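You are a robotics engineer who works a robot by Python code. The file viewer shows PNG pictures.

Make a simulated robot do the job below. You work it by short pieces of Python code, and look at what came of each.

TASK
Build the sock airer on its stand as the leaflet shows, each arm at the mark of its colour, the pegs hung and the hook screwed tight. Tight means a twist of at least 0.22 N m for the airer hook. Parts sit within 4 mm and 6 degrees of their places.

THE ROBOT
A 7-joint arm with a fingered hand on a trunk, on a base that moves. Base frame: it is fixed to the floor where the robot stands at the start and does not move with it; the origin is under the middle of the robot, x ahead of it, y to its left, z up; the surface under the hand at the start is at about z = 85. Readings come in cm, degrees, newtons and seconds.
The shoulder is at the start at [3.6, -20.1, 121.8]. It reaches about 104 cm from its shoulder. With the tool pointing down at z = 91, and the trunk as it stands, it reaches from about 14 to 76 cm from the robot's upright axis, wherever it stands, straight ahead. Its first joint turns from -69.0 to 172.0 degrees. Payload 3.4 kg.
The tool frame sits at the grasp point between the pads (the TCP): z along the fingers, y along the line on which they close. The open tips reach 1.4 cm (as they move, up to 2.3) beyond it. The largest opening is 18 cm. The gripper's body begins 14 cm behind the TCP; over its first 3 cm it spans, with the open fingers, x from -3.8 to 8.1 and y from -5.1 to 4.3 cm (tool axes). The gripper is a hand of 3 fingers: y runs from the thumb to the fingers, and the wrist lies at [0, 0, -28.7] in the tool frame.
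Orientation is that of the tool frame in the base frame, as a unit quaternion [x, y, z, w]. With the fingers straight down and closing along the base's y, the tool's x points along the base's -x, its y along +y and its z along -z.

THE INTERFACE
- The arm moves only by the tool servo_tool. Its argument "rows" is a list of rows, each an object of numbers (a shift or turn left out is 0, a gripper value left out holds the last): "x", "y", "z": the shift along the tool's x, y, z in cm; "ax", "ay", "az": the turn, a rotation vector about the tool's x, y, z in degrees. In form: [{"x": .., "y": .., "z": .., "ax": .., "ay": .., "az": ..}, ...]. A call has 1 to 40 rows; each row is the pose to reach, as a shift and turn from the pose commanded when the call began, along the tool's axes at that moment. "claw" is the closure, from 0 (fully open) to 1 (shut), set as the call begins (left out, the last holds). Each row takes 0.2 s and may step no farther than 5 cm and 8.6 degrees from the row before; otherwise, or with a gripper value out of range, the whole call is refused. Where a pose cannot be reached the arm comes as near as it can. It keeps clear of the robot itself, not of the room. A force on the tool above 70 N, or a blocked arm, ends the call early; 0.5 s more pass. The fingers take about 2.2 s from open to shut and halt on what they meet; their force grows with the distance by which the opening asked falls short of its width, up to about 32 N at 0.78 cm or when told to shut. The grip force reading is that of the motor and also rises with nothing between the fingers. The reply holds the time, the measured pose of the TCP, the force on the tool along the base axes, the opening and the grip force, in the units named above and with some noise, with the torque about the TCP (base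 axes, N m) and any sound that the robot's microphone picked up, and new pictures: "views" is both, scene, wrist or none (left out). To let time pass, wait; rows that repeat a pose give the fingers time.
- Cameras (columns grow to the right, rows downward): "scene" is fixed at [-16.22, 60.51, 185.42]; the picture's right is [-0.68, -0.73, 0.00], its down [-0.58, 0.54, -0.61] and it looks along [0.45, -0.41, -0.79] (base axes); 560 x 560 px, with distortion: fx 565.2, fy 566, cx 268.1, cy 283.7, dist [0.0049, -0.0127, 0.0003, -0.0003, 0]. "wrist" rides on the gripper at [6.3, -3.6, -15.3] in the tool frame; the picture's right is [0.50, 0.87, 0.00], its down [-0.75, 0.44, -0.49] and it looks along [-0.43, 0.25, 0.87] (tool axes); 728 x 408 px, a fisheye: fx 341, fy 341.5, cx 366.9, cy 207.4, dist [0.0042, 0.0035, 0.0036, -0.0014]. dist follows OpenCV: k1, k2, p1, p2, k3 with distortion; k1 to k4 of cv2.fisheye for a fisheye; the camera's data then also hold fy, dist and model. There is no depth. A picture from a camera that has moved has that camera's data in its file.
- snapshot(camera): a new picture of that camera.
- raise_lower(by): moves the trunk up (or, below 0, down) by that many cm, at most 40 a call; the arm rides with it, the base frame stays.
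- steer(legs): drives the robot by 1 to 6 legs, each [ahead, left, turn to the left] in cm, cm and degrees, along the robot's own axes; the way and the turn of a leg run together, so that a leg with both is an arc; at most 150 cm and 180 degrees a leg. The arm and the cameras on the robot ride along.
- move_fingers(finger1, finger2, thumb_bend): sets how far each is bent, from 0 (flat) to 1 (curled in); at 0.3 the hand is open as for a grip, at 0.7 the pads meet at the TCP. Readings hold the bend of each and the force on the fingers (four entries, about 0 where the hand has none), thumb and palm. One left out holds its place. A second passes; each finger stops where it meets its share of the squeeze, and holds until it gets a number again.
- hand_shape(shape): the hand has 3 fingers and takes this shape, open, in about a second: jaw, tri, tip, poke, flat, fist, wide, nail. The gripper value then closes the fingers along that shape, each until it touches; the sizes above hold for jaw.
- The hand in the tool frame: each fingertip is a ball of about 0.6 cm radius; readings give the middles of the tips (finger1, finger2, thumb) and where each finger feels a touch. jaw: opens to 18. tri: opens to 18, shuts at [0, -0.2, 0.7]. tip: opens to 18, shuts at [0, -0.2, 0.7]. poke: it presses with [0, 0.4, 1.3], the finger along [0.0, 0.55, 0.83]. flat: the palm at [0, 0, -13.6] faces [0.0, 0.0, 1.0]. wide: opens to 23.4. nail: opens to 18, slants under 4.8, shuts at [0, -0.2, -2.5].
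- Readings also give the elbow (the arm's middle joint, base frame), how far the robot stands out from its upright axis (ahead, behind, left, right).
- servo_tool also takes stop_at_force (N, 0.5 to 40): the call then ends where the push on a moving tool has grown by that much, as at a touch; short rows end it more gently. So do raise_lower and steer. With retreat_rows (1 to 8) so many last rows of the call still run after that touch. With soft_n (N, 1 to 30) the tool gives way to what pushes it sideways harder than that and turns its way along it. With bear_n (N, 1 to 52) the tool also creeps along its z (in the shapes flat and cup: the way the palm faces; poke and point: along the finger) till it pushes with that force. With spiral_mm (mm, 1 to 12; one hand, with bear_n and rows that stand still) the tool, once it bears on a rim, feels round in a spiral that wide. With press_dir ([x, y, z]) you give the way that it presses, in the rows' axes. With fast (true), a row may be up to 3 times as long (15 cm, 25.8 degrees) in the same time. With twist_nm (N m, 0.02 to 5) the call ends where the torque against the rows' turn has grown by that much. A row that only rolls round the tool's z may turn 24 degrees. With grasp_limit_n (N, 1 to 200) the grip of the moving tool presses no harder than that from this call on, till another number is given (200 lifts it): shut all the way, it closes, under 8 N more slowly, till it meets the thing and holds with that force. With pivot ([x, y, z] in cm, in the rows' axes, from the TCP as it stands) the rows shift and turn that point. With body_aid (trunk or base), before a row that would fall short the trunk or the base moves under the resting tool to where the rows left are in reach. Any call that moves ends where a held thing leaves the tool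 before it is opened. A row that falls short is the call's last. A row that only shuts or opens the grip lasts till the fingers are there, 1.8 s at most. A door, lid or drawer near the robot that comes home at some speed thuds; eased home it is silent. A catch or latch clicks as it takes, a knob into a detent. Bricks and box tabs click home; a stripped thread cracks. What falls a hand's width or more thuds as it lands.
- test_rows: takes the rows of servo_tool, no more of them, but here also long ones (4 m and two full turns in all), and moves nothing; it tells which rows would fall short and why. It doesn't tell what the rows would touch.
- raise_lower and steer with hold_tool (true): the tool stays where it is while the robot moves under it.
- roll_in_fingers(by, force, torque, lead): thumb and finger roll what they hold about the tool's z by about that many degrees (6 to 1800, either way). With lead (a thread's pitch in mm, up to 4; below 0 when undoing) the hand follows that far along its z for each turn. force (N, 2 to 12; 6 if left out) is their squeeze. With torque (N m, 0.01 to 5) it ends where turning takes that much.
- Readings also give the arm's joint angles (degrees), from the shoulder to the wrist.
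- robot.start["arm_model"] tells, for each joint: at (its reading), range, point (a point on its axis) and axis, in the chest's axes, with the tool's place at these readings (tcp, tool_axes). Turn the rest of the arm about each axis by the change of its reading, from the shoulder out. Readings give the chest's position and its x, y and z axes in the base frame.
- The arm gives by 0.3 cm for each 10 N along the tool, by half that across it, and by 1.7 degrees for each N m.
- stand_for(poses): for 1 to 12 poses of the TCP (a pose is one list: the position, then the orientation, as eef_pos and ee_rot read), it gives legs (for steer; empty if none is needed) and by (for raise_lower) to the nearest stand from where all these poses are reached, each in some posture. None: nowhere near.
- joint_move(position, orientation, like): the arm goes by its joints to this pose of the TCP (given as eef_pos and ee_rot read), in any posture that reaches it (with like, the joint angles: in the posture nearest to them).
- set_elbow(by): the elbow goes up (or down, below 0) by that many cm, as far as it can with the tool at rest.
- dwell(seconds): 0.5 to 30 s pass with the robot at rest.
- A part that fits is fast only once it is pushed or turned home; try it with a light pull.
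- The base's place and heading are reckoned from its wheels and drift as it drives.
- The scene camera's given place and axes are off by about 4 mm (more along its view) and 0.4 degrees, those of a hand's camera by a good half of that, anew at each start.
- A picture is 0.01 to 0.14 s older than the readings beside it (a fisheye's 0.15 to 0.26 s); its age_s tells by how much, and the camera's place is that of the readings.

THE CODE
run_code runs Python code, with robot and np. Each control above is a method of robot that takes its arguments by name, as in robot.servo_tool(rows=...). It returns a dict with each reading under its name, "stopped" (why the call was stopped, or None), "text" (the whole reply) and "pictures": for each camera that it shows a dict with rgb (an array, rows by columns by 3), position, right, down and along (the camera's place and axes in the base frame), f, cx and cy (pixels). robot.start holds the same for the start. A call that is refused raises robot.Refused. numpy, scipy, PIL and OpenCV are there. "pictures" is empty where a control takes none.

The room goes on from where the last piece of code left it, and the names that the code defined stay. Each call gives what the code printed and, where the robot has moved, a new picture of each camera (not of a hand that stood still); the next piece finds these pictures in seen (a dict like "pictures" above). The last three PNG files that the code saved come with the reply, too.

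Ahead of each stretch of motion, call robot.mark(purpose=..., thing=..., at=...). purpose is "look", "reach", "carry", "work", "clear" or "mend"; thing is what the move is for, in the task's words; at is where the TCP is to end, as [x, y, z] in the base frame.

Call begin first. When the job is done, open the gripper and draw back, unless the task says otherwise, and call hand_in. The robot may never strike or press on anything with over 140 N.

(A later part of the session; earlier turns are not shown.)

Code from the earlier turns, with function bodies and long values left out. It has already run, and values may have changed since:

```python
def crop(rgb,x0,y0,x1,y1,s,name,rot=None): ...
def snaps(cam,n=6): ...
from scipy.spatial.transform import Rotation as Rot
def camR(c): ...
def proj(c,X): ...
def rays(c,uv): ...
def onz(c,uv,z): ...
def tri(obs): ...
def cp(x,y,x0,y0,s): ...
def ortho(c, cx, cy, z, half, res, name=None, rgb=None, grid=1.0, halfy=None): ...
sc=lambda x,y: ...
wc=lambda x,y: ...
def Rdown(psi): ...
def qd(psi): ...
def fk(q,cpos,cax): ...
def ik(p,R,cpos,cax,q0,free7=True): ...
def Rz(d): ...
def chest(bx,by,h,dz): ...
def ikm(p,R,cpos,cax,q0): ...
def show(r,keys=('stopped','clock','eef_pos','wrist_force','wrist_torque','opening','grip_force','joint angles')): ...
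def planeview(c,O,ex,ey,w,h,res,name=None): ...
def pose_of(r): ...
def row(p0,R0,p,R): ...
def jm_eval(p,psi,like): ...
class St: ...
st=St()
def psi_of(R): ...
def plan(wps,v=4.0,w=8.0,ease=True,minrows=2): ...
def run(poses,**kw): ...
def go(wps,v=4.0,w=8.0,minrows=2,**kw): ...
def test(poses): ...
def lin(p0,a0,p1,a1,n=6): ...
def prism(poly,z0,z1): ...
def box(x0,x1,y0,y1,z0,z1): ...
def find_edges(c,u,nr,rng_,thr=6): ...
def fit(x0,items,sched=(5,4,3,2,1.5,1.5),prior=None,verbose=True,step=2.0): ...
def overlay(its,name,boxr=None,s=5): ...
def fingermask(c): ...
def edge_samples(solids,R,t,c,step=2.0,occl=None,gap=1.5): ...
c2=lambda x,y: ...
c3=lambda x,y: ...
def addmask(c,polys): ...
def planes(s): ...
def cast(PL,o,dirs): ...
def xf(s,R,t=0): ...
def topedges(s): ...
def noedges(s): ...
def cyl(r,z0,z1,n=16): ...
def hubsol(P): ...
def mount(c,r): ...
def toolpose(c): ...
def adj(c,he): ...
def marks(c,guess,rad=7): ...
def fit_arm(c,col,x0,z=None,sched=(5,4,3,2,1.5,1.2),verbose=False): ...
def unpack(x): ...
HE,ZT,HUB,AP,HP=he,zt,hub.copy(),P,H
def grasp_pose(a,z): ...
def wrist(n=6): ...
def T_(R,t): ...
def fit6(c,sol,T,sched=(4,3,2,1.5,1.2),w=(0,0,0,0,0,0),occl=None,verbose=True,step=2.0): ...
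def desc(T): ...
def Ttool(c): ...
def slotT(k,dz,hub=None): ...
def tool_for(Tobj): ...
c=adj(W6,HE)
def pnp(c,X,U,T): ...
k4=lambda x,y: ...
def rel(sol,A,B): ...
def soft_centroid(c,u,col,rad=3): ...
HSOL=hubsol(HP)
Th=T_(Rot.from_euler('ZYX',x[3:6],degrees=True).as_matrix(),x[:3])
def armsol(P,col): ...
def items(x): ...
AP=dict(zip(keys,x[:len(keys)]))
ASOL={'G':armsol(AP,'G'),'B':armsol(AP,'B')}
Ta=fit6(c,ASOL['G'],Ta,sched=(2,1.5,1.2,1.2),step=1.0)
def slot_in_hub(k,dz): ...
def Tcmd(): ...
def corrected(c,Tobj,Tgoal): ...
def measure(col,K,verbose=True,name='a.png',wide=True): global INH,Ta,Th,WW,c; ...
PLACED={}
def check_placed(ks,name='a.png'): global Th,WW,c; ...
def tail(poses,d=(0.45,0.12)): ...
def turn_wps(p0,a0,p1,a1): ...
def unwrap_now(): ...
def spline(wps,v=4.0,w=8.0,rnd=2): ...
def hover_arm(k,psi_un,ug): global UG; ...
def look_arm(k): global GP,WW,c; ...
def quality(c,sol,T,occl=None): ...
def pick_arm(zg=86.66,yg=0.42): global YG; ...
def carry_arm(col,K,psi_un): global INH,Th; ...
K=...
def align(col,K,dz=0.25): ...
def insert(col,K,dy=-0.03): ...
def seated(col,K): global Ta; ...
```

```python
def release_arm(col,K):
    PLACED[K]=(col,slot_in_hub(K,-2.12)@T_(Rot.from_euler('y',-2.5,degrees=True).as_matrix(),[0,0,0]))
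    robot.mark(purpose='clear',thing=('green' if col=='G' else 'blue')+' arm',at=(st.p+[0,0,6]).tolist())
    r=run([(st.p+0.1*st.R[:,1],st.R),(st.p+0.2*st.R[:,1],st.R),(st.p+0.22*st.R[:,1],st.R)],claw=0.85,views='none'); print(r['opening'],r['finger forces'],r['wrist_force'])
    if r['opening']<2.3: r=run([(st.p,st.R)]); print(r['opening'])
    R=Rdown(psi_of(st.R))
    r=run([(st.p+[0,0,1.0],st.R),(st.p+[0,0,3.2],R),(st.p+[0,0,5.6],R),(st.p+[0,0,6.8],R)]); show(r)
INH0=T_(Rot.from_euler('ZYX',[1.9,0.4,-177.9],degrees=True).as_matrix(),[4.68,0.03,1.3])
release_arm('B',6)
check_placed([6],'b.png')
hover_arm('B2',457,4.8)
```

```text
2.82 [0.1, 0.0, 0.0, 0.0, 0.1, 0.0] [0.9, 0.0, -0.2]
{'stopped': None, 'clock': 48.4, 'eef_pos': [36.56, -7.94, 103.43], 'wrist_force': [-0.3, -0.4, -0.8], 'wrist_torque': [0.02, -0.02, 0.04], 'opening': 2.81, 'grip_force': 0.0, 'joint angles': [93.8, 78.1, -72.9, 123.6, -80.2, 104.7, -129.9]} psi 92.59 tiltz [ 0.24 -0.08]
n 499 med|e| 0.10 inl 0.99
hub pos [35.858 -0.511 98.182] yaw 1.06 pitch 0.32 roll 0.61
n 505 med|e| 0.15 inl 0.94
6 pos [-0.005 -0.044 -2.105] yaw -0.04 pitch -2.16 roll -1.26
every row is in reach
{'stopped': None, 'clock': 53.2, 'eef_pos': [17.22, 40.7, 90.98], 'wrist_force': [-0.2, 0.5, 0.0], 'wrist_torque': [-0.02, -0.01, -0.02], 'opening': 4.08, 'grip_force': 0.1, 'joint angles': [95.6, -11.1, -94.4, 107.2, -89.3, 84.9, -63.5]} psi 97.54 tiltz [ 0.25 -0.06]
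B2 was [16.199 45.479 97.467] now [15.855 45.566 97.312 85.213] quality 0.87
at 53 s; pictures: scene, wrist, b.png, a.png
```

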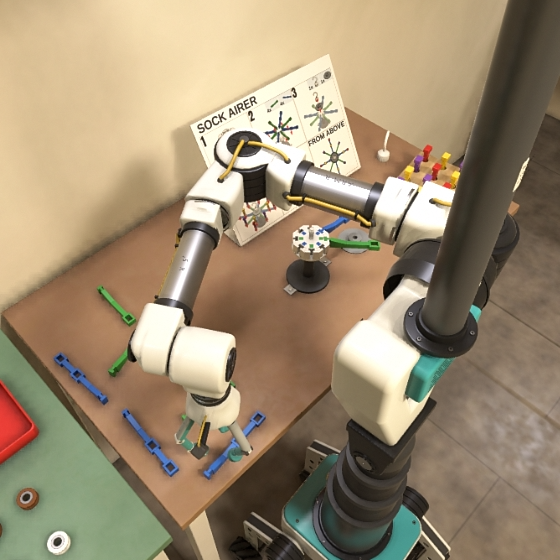

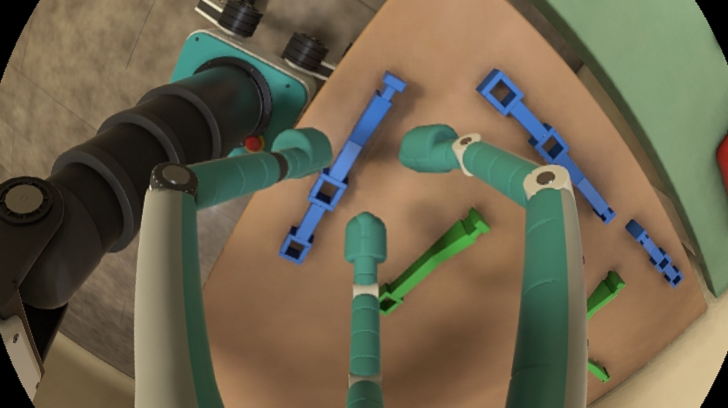

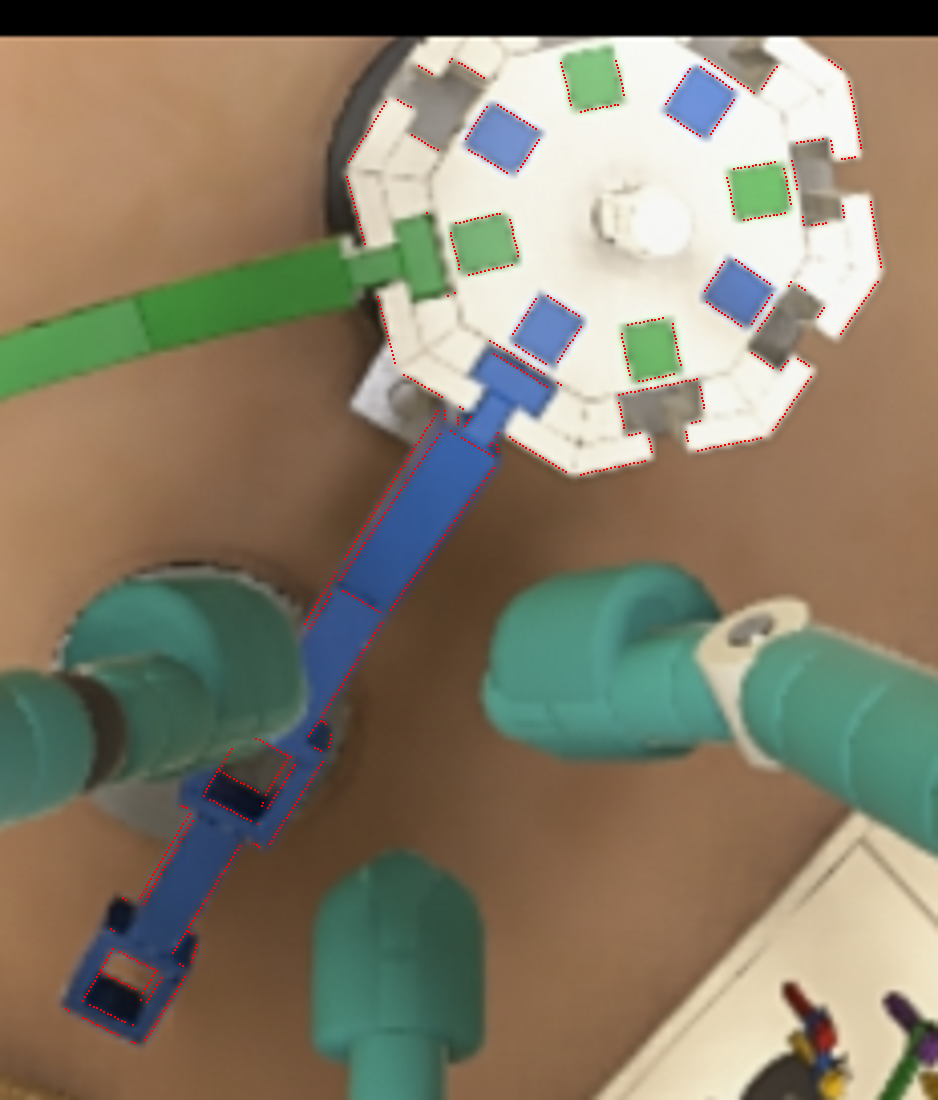

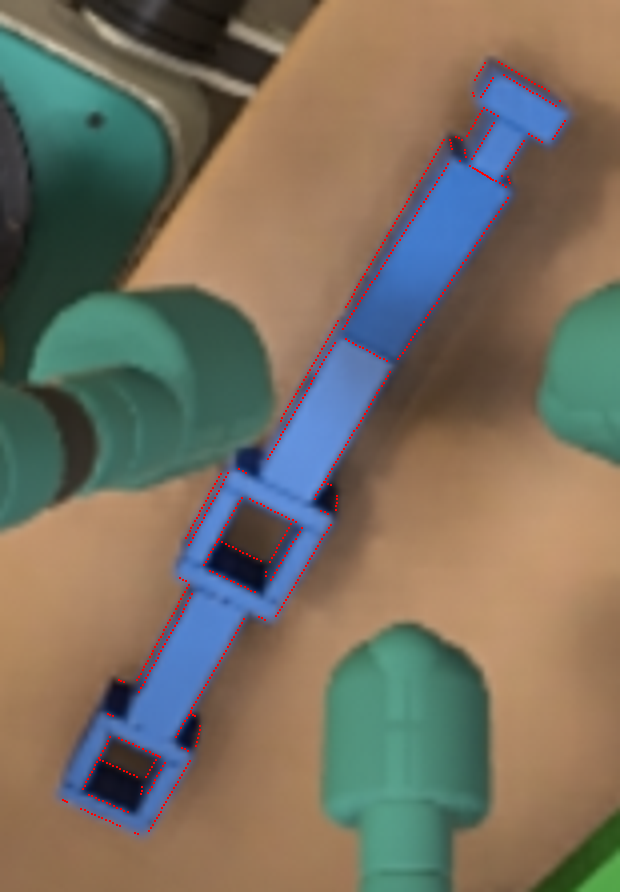

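```python
def zg_now(): return 86.68+(st.p[2]-st.r['eef_pos'][2])
print(zg_now())
if pick_arm(zg_now()):
    K=4
    if carry_arm('B',K,361): E=measure('B',K)
```

```text
86.9
{'stopped': None, 'clock': 55.8, 'eef_pos': [17.12, 40.83, 86.8], 'wrist_force': [-0.2, -0.2, 0.5], 'wrist_torque': [-0.01, -0.01, 0.05], 'opening': 4.08, 'grip_force': 0.1, 'joint angles': [92.5, -11.9, -99.0, 106.4, -93.3, 82.0, -63.0]} psi 97.54 tiltz [ 0.25 -0.06]
[0.1, 0.0, 0.0, 0.0, 0.0, 0.0]
{'opening': 1.24, 'fingertips': [[0.19, 0.67, 0.55], [-0.35, 0.61, 0.43], [0.07, -1.07, 0.6]], 'finger forces': [16.4, 16.6, 0.0, 0.0, 19.6, 0.1], 'wrist_force': [-0.3, 1.0, 0.4]}
every row is in reach
{'stopped': None, 'clock': 62.4, 'eef_pos': [28.35, -0.72, 99.75], 'wrist_force': [-0.1, -0.1, -0.5], 'wrist_torque': [0.0, 0.0, -0.01], 'opening': 1.25, 'grip_force': 31.7, 'joint angles': [99.7, 70.2, -84.0, 138.8, -79.1, 98.5, -17.4]} psi 2.74 tiltz [-0.65 -1.73]
[[0.98, 0.05, 0.52], [0.67, 0.33, 0.12], [0.07, -1.07, 0.6]] [50.3, 0.0, 0.0, 0.1, 36.8, 0.0]
n 130 med|e| 0.26 inl 0.68
n 591 med|e| 0.11 inl 0.97
in hand pos [ 4.787 -0.238  0.41 ] yaw -0.36 pitch 3.18 roll -179.10
hub pos [35.847 -0.606 97.906] yaw 1.02 pitch -0.31 roll 0.13
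arm in slot frame pos [0.249 0.395 1.492] yaw 2.15 pitch -2.07 roll -0.97
at 62 s; pictures: scene, wrist, a.png
```

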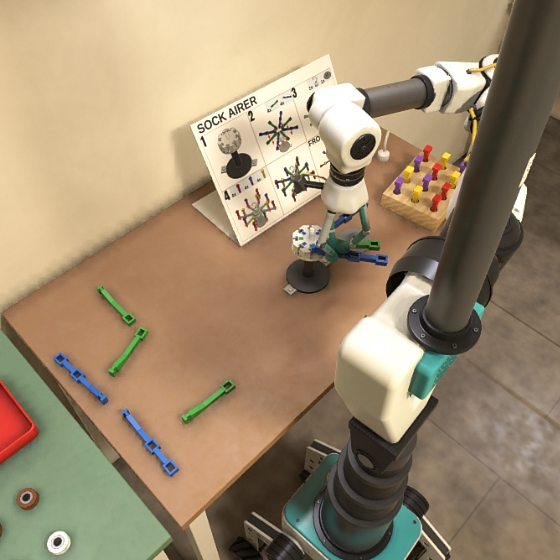

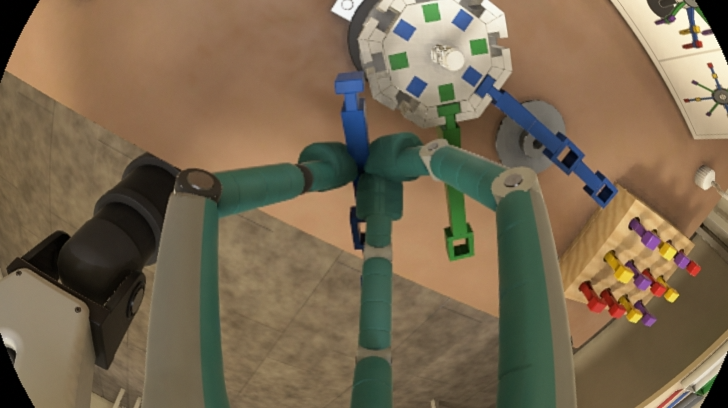

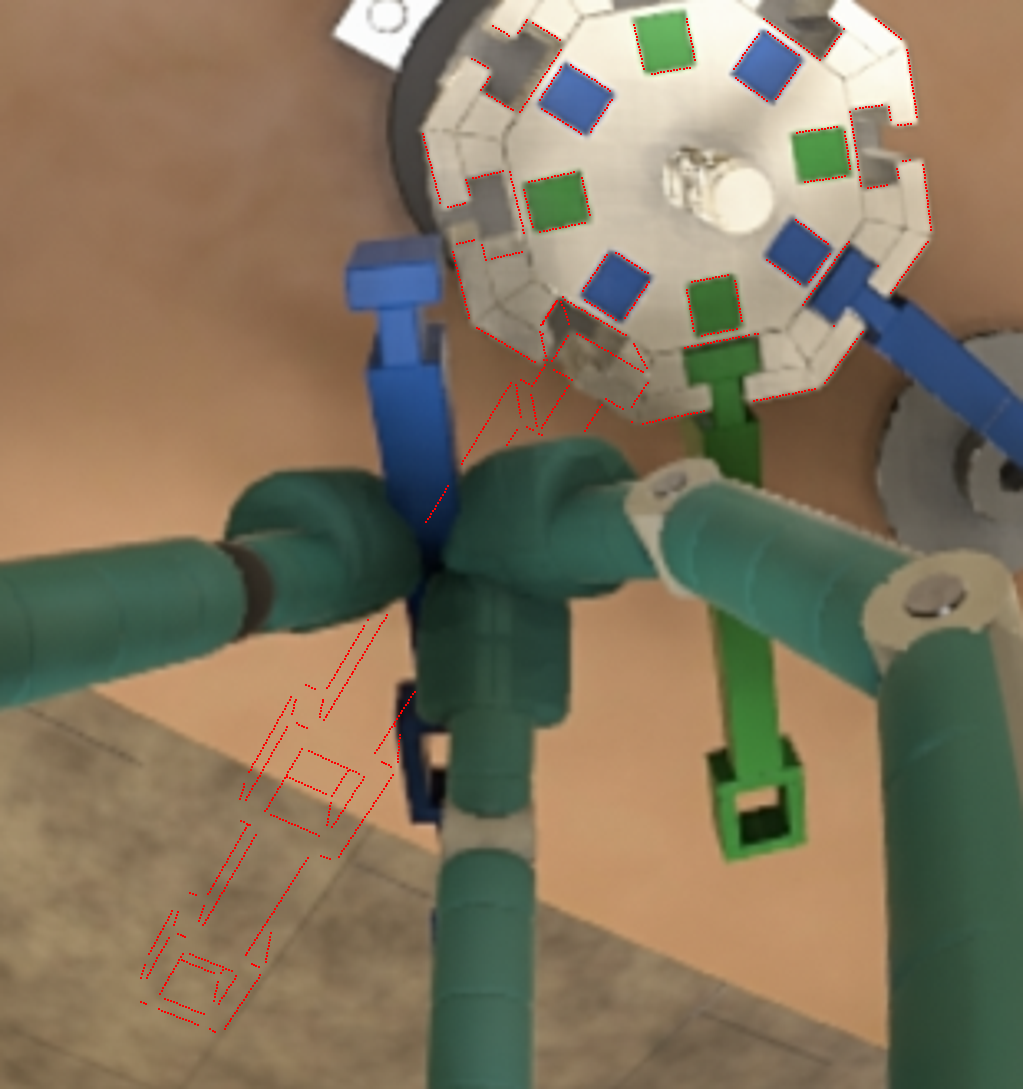

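```python
P=AP; k5=lambda x,y:cp(x,y,230,0,3.3)
addmask(WW,[[(360,240),(392,240),(392,408),(350,408)]]); c=adj(WW,HE)
X=[(0,P['b'],P['H']),(0,-P['b'],P['H']),(-P['a'],-P['b'],P['H']),(-P['a'],P['b'],P['H']),(0,P['b'],P['hb']),(0,-P['b'],P['hb']),(-P['c'],P['hw'],P['H']),(-P['c'],-P['hw'],P['H']),(-P['e1']-P['Lo'],P['Wo'],P['he']),(-P['e1']+P['Lo'],P['Wo'],0)]
U=[k5(346,265),k5(438,261),k5(440,304),k5(349,308),k5(356,242),k5(437,238),k5(368,368),k5(443,365),k5(412,823),k5(398,683)]
Ta=pnp(c,X,U,Ttool(c)@T_(Rot.from_euler('ZYX',[-36,0,180],degrees=True).as_matrix(),[4,-3,1.3])); print(desc(Ta))
Ta=fit6(c,ASOL['B'],Ta,sched=(2,1.5,1.2,1.2),step=1.0); print(desc(Ta)); print('in hand',desc(np.linalg.inv(Ttool(c))@Ta))
overlay([(ASOL['B'],Ta[:3,:3],Ta[:3,3],c)],'a.png',(300,50,430,300),4.4)
SS,_=snaps('scene',8); SS['mask']=fingermask(SS)
Ts=Ta.copy(); Ts[:3,3]+=np.array([36.0,-0.05,97.43])-Th[:3,3]; Ts[:3,:3]=Rz(0.65)@Ts[:3,:3]
Ts2=fit6(SS,ASOL['B'],Ts,sched=(2,1.5,1.2,1),step=0.7,w=(3,3,3,.3,.1,.3)); print(desc(Ts)); print(desc(Ts2))
overlay([(ASOL['B'],Ts[:3,:3],Ts[:3,3],SS)],'b.png',(285,215,400,285),10)
```

```text
pnp rms 0.6688147877441685
pos [32.699  2.582 98.474] yaw 38.18 pitch -1.89 roll -1.34
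n 299 med|e| 0.22 inl 0.90
pos [32.752  2.596 98.715] yaw 38.15 pitch -3.01 roll -1.88
in hand pos [ 4.329 -3.138  0.998] yaw -35.36 pitch 4.66 roll 179.11
n 169 med|e| 0.15 inl 0.96
pos [32.905  3.152 98.239] yaw 38.80 pitch -3.01 roll -1.88
pos [32.882  3.15  98.227] yaw 38.45 pitch -1.91 roll -3.40
at 62 s; pictures: a.png, b.png
```

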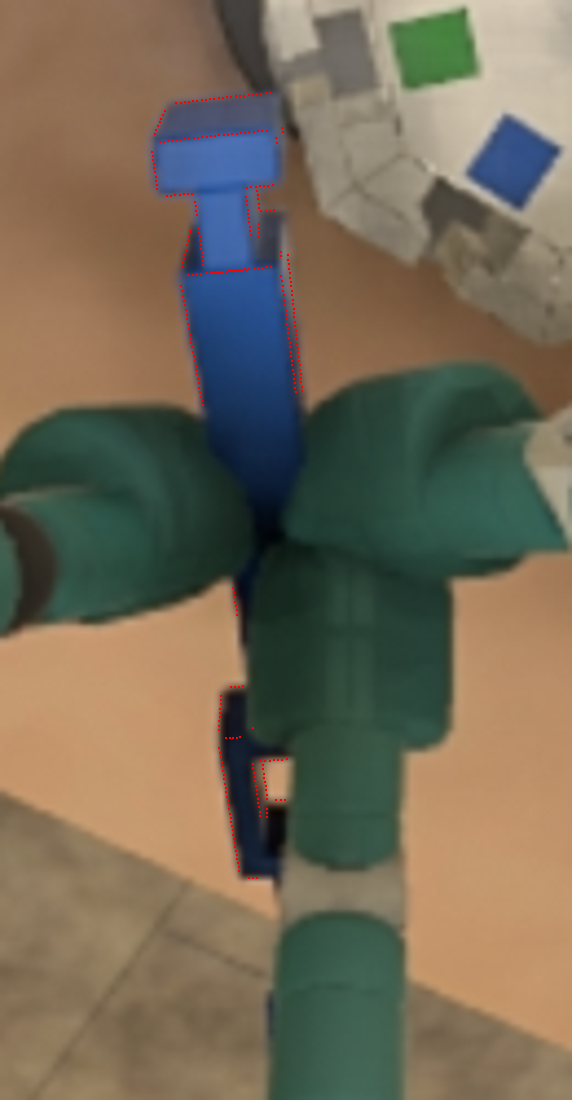

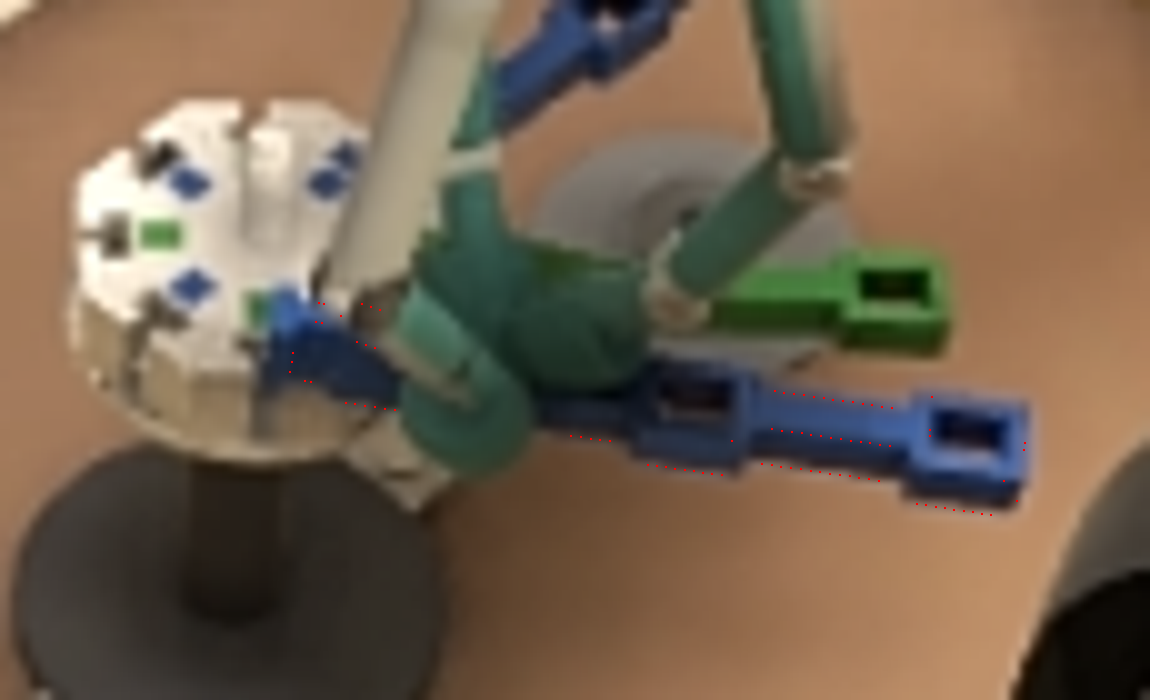

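```python
T1=T_(Rot.from_euler('ZYX',[38.1,-2.1,-1.5],degrees=True).as_matrix(),[32.73,2.59,98.6])
Ta=fit6(c,ASOL['B'],T1,sched=(2,1.5,1.2,1.2),step=1.0,w=(0,0,0,.5,10,0)); print(desc(Ta)); INH=np.linalg.inv(Ttool(c))@Ta; print(desc(INH))
p,R=corrected(c,Ta,Th@slot_in_hub(K,0.5)); print(p,desc(T_(R,p)))
robot.mark(purpose='mend',thing='blue arm',at=p.tolist())
ps=plan([(p+[0,0,.5],R)],v=1.5,w=6)+[(p+[0,0,.15],R),(p+[0,0,.03],R),(p,R)]
print(test(ps)); r=run(ps); show(r); print(r['fingertips'],r['finger forces'])
def measure(col,K,verbose=True,name='a.png',wide=True,w=(.5,.5,.5,.3,.3,.1),extra=None):
    global Ta,Th,INH,c,WW
    WW=wrist()
    if extra: addmask(WW,extra)
    c=adj(WW,HE); sol=ASOL[col]; T1=Ttool(c)@INH
    Ta=fit6(c,sol,T1,sched=(5,4,3,2,1.5,1.2,1.2) if wide else (2,1.5,1.2,1.2),step=1.0,verbose=verbose,w=w,occl=rel(HSOL,Th,T1))
    occ=rel(sol,Ta,Th)+[s for k,(cl,Tk) in PLACED.items() for s in rel(ASOL[cl],Tk,np.eye(4))]
    Th=fit6(c,HSOL,Th,occl=occ,w=(0,0,0,3,3,0),sched=(6,4,3,2,1.5,1.2) if wide else (3,2,1.5,1.2),verbose=verbose,step=1.5)
    INH=np.linalg.inv(Ttool(c))@Ta; E=np.linalg.inv(Th@slot_in_hub(K,0))@Ta
    global QA,QH; QA=quality(c,sol,Ta,rel(HSOL,Th,Ta)); QH=quality(c,HSOL,Th,occ)
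    print('in hand',desc(INH),'q %.2f'%QA); print('hub',desc(Th),'q %.2f'%QH); print('arm in slot frame',desc(E))
    overlay([(sol,Ta[:3,:3],Ta[:3,3],c,rel(HSOL,Th,Ta)),(HSOL,Th[:3,:3],Th[:3,3],c,occ)],name,(230,0,540,330),3.3)
    return E
EX=[[(360,240),(392,240),(392,408),(350,408)]]
E=measure('B',K,w=(.5,.5,.5,.5,5,.1),extra=EX)
```

```text
n 294 med|e| 0.21 inl 0.90
pos [32.751  2.595 98.708] yaw 38.15 pitch -2.98 roll -1.88
pos [ 4.327 -3.137  1.004] yaw -35.36 pitch 4.63 roll 179.10
[27.774 -0.865 99.723] pos [27.774 -0.865 99.723] yaw -34.09 pitch 4.29 roll 178.58
every row is in reach
{'stopped': None, 'clock': 64.8, 'eef_pos': [27.67, -0.81, 99.83], 'wrist_force': [1.1, -0.3, 0.1], 'wrist_torque': [0.05, -0.02, 0.01], 'opening': 1.24, 'grip_force': 32.0, 'joint angles': [101.5, 73.0, -86.8, 137.3, -75.6, 96.5, 15.1]} psi -34.03 tiltz [-4.48  1.01]
[[0.91, 0.15, 0.55], [0.57, 0.51, 0.16], [0.07, -1.07, 0.6]] [51.0, 0.0, 0.0, 0.0, 34.9, 0.1]
n 323 med|e| 0.28 inl 0.85
n 430 med|e| 0.12 inl 0.98
in hand pos [ 4.291 -3.032  1.114] yaw -34.82 pitch 4.25 roll -179.84 q 0.72
hub pos [35.709 -0.65  97.762] yaw 0.97 pitch -0.32 roll 0.15 q 0.99
arm in slot frame pos [0.012 0.005 0.56 ] yaw -0.08 pitch 0.43 roll 1.18
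at 65 s; pictures: scene, wrist, a.png
```

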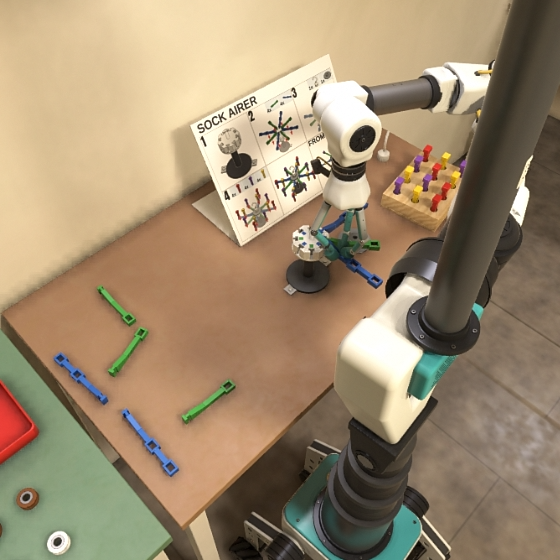

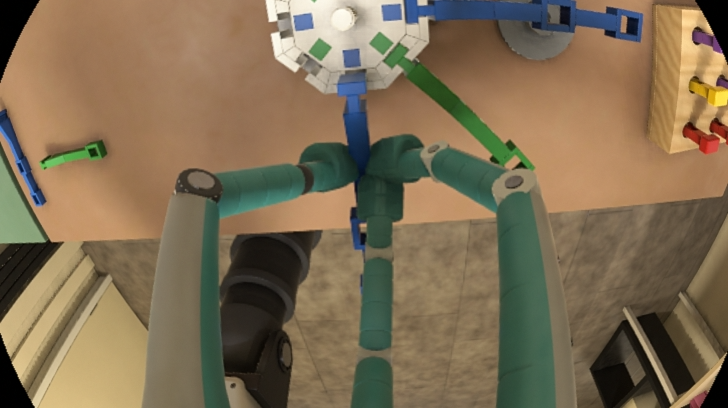

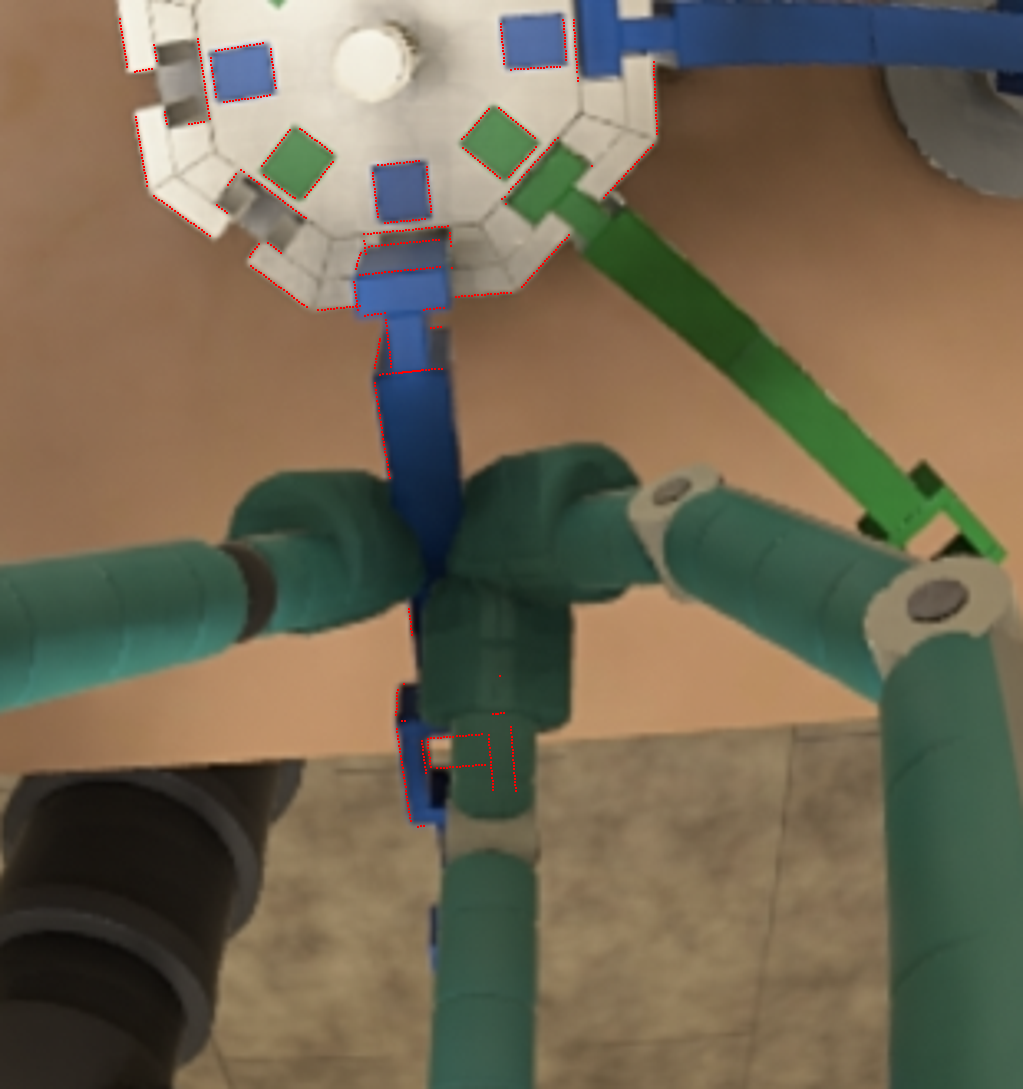

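```python
EX=[[(363,240),(394,240),(394,408),(350,408)],[(356,175),(406,175),(406,222),(394,240),(365,240),(364,222),(355,218)]]
E=measure('B',K,w=(.5,.5,.5,.5,5,.1),extra=EX,wide=False)
def insert(col,K,dy=-0.03,zs=-2.2,pitch=0):
    G=lambda dz: corrected(c,Ta,Th@slot_in_hub(K,dz)@T_(Rot.from_euler('y',pitch,degrees=True).as_matrix(),[0,dy,0]))
    z0=(np.linalg.inv(Th@slot_in_hub(K,0))@Ta)[2,3]
    zz=[z for z in (0.5,0.15,-0.2,-0.6,-1.05,-1.5,-1.9) if z<z0-0.05]+[zs+.1,zs,zs]
    r=run([G(d) for d in zz],stop_at_force=5); show(r); print(r['fingertips'],r['finger forces'])
def after(col,K,extra=None):
    global WW,c,Th
    WW=wrist()
    if extra: addmask(WW,extra)
    c=adj(WW,HE); occ=[s for k,(cl,Tk) in PLACED.items() for s in rel(ASOL[cl],Tk,np.eye(4))]+rel(ASOL[col],slot_in_hub(K,-2.12),np.eye(4))
    Th=fit6(c,HSOL,Th,occl=occ,w=(0,0,0,3,3,0),sched=(4,3,2,1.5,1.2),step=1.5,verbose=False)
    E=seated(col,K); overlay([(ASOL[col],Ta[:3,:3],Ta[:3,3],c,rel(HSOL,Th,Ta))],'a.png',(270,20,500,200),5); return E
if abs(E[0,3])<0.15 and abs(E[1,3])<0.15:
    robot.mark(purpose='carry',thing='blue arm',at=(st.p-[0,0,2.7]).tolist())
    insert('B',K,dy=0,pitch=-0.5); E=after('B',K,EX)
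```

```text
n 319 med|e| 0.28 inl 0.83
n 430 med|e| 0.12 inl 0.98
in hand pos [ 4.291 -3.036  1.105] yaw -34.84 pitch 4.24 roll -179.75 q 0.91
hub pos [35.709 -0.65  97.762] yaw 0.97 pitch -0.32 roll 0.16 q 0.98
arm in slot frame pos [0.015 0.008 0.569] yaw -0.06 pitch 0.44 roll 1.27
STOPPED stopped in row 10: the force on the tool changed by as much as was asked; the commanded pose now lies on the row's line, as far along as the tool got
{'stopped': "stopped in row 10: the force on the tool changed by as much as was asked; the commanded pose now lies on the row's line, as far along as the tool got", 'clock': 67.4, 'eef_pos': [27.77, -0.69, 97.16], 'wrist_force': [-0.2, 0.8, 1.7], 'wrist_torque': [0.03, -0.01, 0.06], 'opening': 1.23, 'grip_force': 32.1, 'joint angles': [98.7, 72.5, -88.3, 138.8, -80.7, 94.6, 16.3]} psi -33.90 tiltz [-3.26 -0.09]
[[0.95, 0.27, 0.5], [0.57, 0.61, 0.25], [0.01, -0.94, 0.4]] [51.4, 0.0, 0.0, 0.0, 35.6, 0.0]
n 161 med|e| 0.17 inl 0.91
seated? pos [-0.156  0.02  -2.383] yaw 0.12 pitch -0.89 roll 0.12 q 0.90
at 67 s; pictures: scene, wrist, a.png
```

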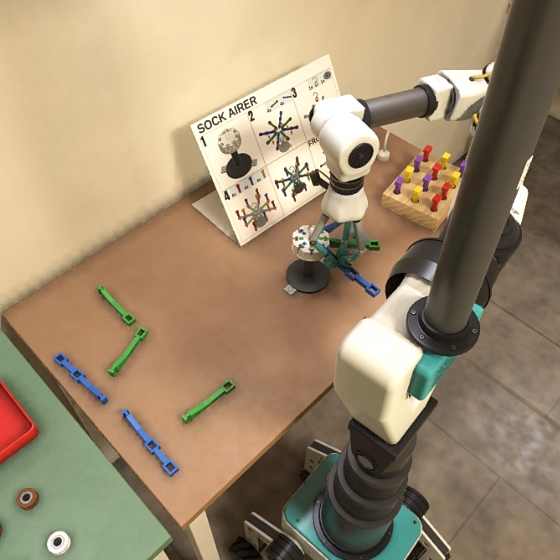

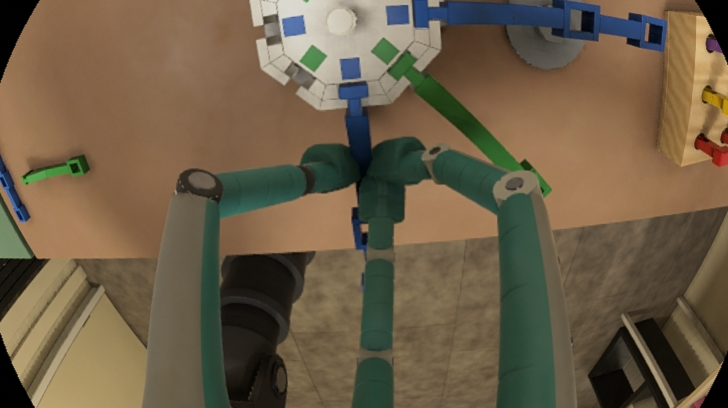

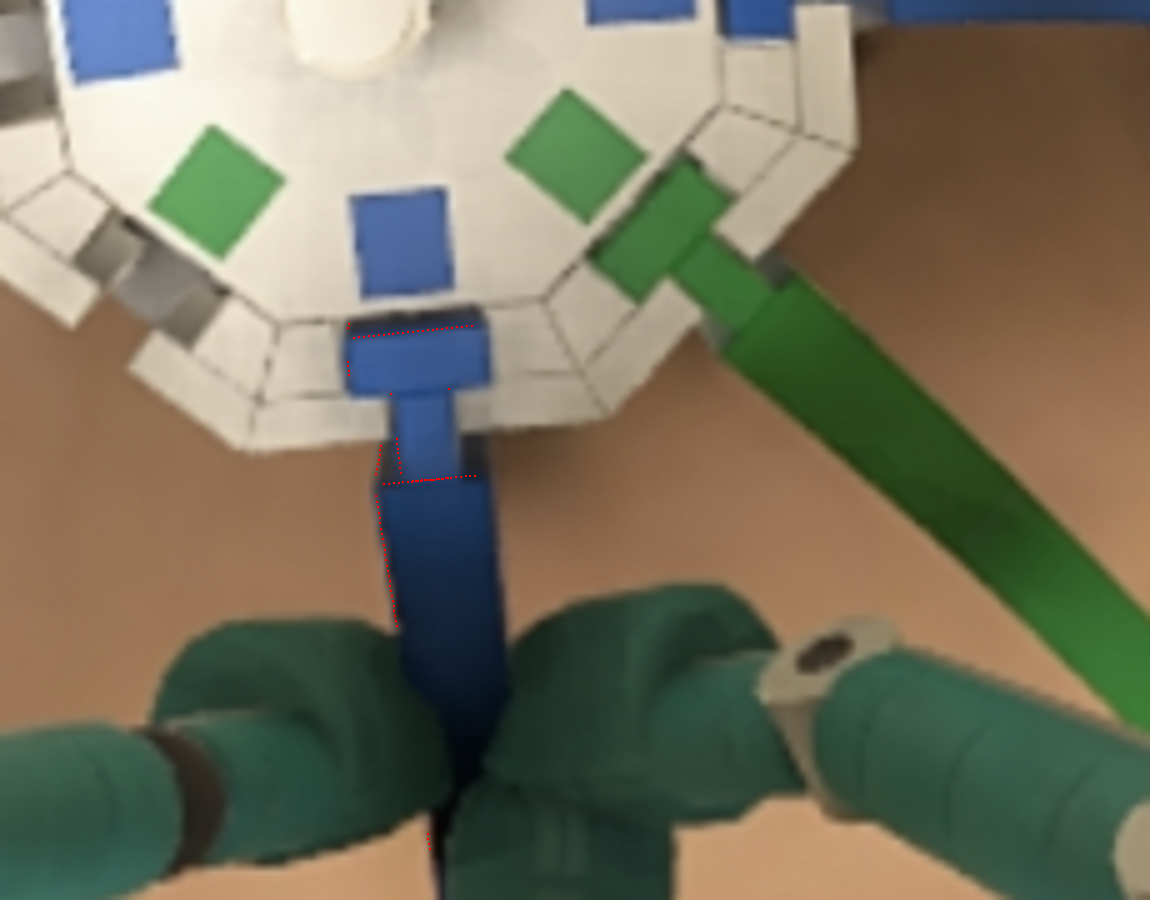

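```python
for z0 in (-1.6,-1.85,-2.05):
    T1=Th@slot_in_hub(K,z0)@T_(Rot.from_euler('y',-1,degrees=True).as_matrix(),[-0.03,0,0])
    T=fit6(c,ASOL['B'],T1,occl=rel(HSOL,Th,T1),sched=(3,2,1.5,1.2,1.2),step=0.7,w=(1,1,.1,.5,.3,.1)); print(desc(np.linalg.inv(Th@slot_in_hub(K,0))@T))
overlay([(ASOL['B'],T[:3,:3],T[:3,3],c,rel(HSOL,Th,T))],'a.png',(320,55,430,125),12)
crop(WW['rgb'],320,55,430,125,12,'b.png')
SS,_=snaps('scene',8); crop(SS['rgb'],285,215,395,305,10,'c.png')
```

```text
n 251 med|e| 0.15 inl 0.88
pos [ 0.04  -0.035 -1.809] yaw -0.05 pitch -3.08 roll 0.01
n 250 med|e| 0.19 inl 0.92
pos [-0.175  0.024 -2.422] yaw 0.13 pitch -0.76 roll 0.15
n 228 med|e| 0.16 inl 0.93
pos [-0.169  0.022 -2.413] yaw 0.13 pitch -0.76 roll 0.11
at 67 s; pictures: a.png, b.png, c.png
```

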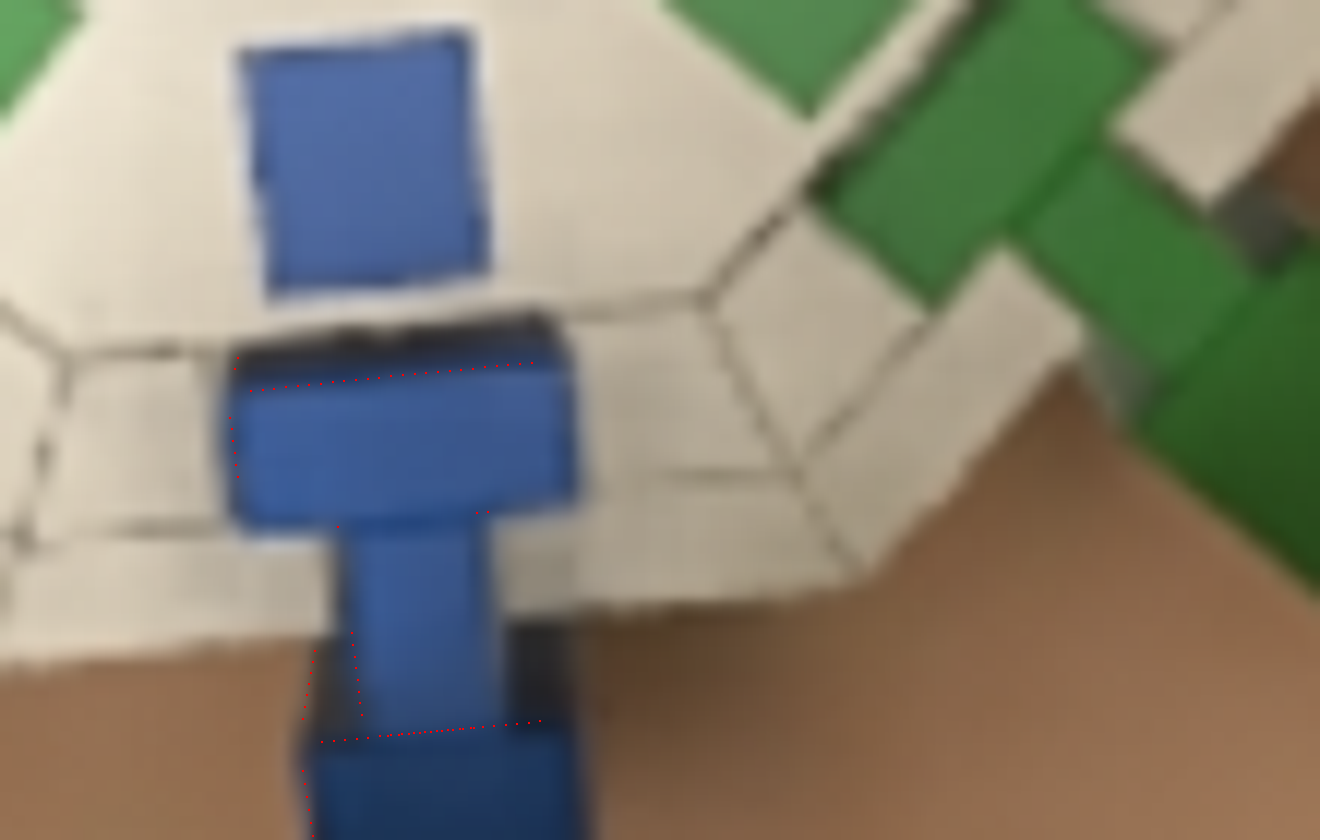

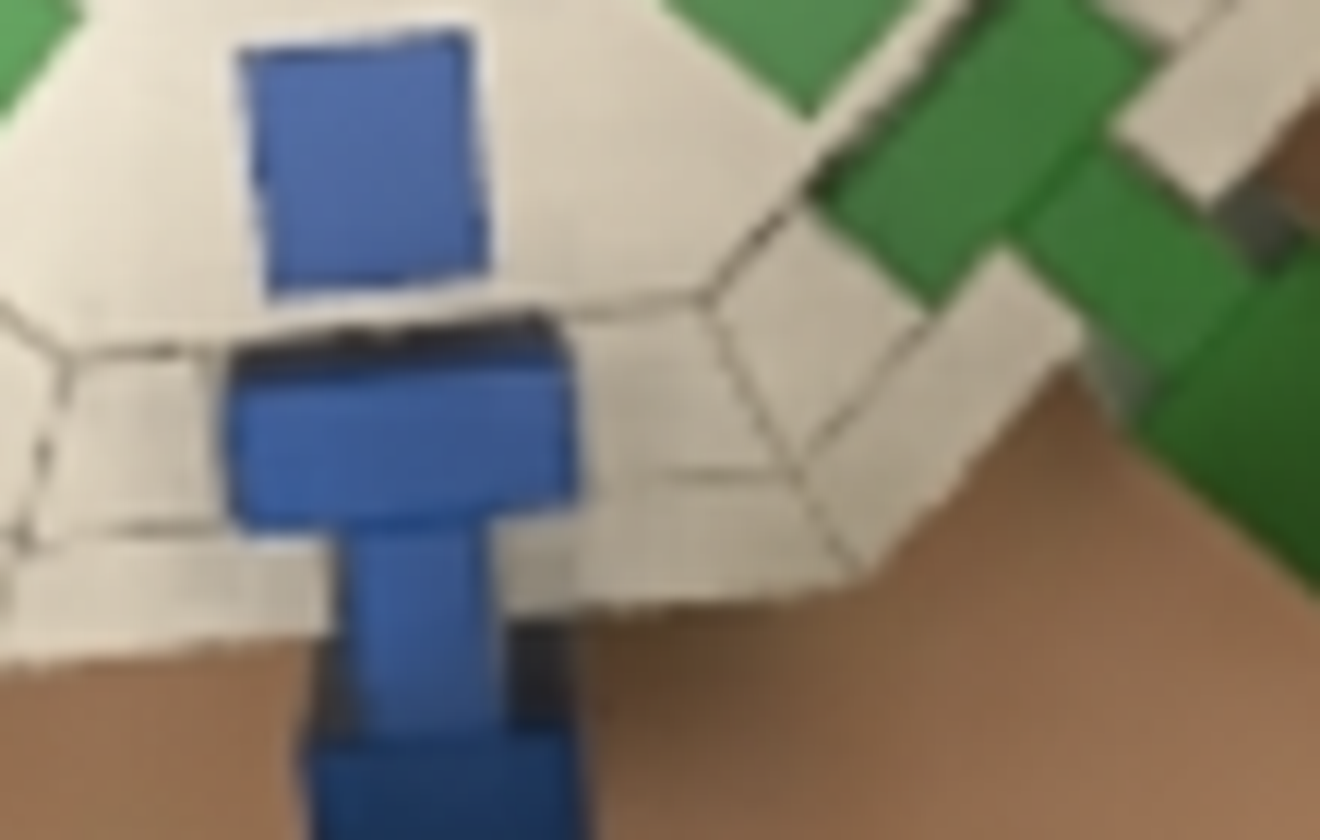

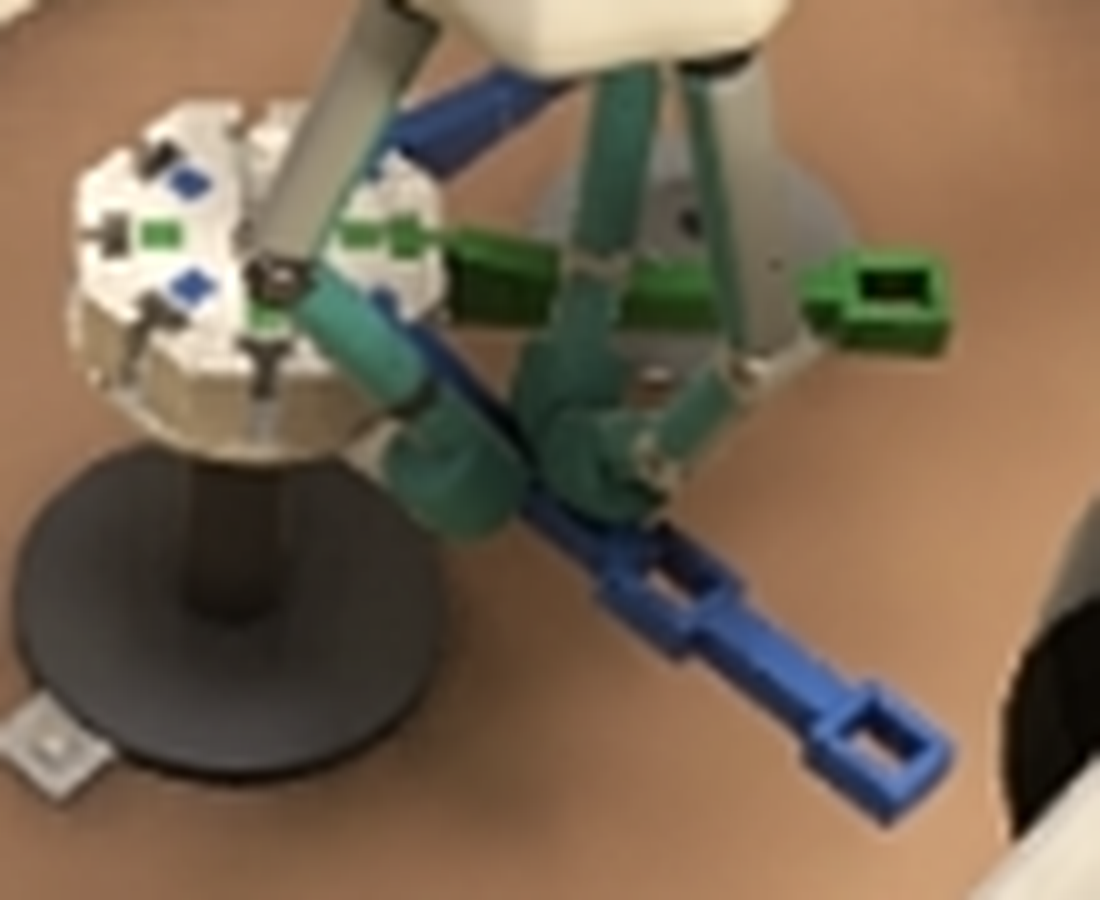

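```python
robot.mark(purpose='work',thing='blue arm',at=(st.p).tolist())
ax=(Th@slot_in_hub(K,0))[:3,:3]
def pit(a,d): return (st.p+ax@np.array(d),Rot.from_rotvec(np.radians(a)*ax[:,1]).as_matrix()@st.R)
r=run([pit(1.5,[0.06,0,0.1]),pit(3.0,[0.1,0,0.1]),pit(3.5,[0.1,0,0.0]),pit(3.5,[0.1,0,-0.05]),pit(3.5,[0.1,0,-0.05])],stop_at_force=7); show(r); print(r['fingertips'],r['finger forces'])
E=after('B',K,EX); crop(WW['rgb'],320,55,430,125,12,'b.png')
```

```text
{'stopped': None, 'clock': 68.6, 'eef_pos': [27.91, -0.77, 97.22], 'wrist_force': [-1.1, 1.7, 0.7], 'wrist_torque': [0.04, 0.01, 0.1], 'opening': 1.26, 'grip_force': 31.9, 'joint angles': [97.8, 71.3, -88.8, 135.9, -78.8, 95.7, 14.7]} psi -33.83 tiltz [-6.61 -0.51]
[[0.95, 0.27, 0.5], [0.53, 0.6, 0.25], [0.01, -0.94, 0.4]] [52.9, 0.0, 0.0, 0.0, 36.4, 0.0]
n 127 med|e| 0.19 inl 0.95
seated? pos [ 0.08  -0.046 -1.806] yaw 0.17 pitch -1.98 roll 0.09 q 0.86
at 69 s; pictures: scene, wrist, a.png, b.png
```

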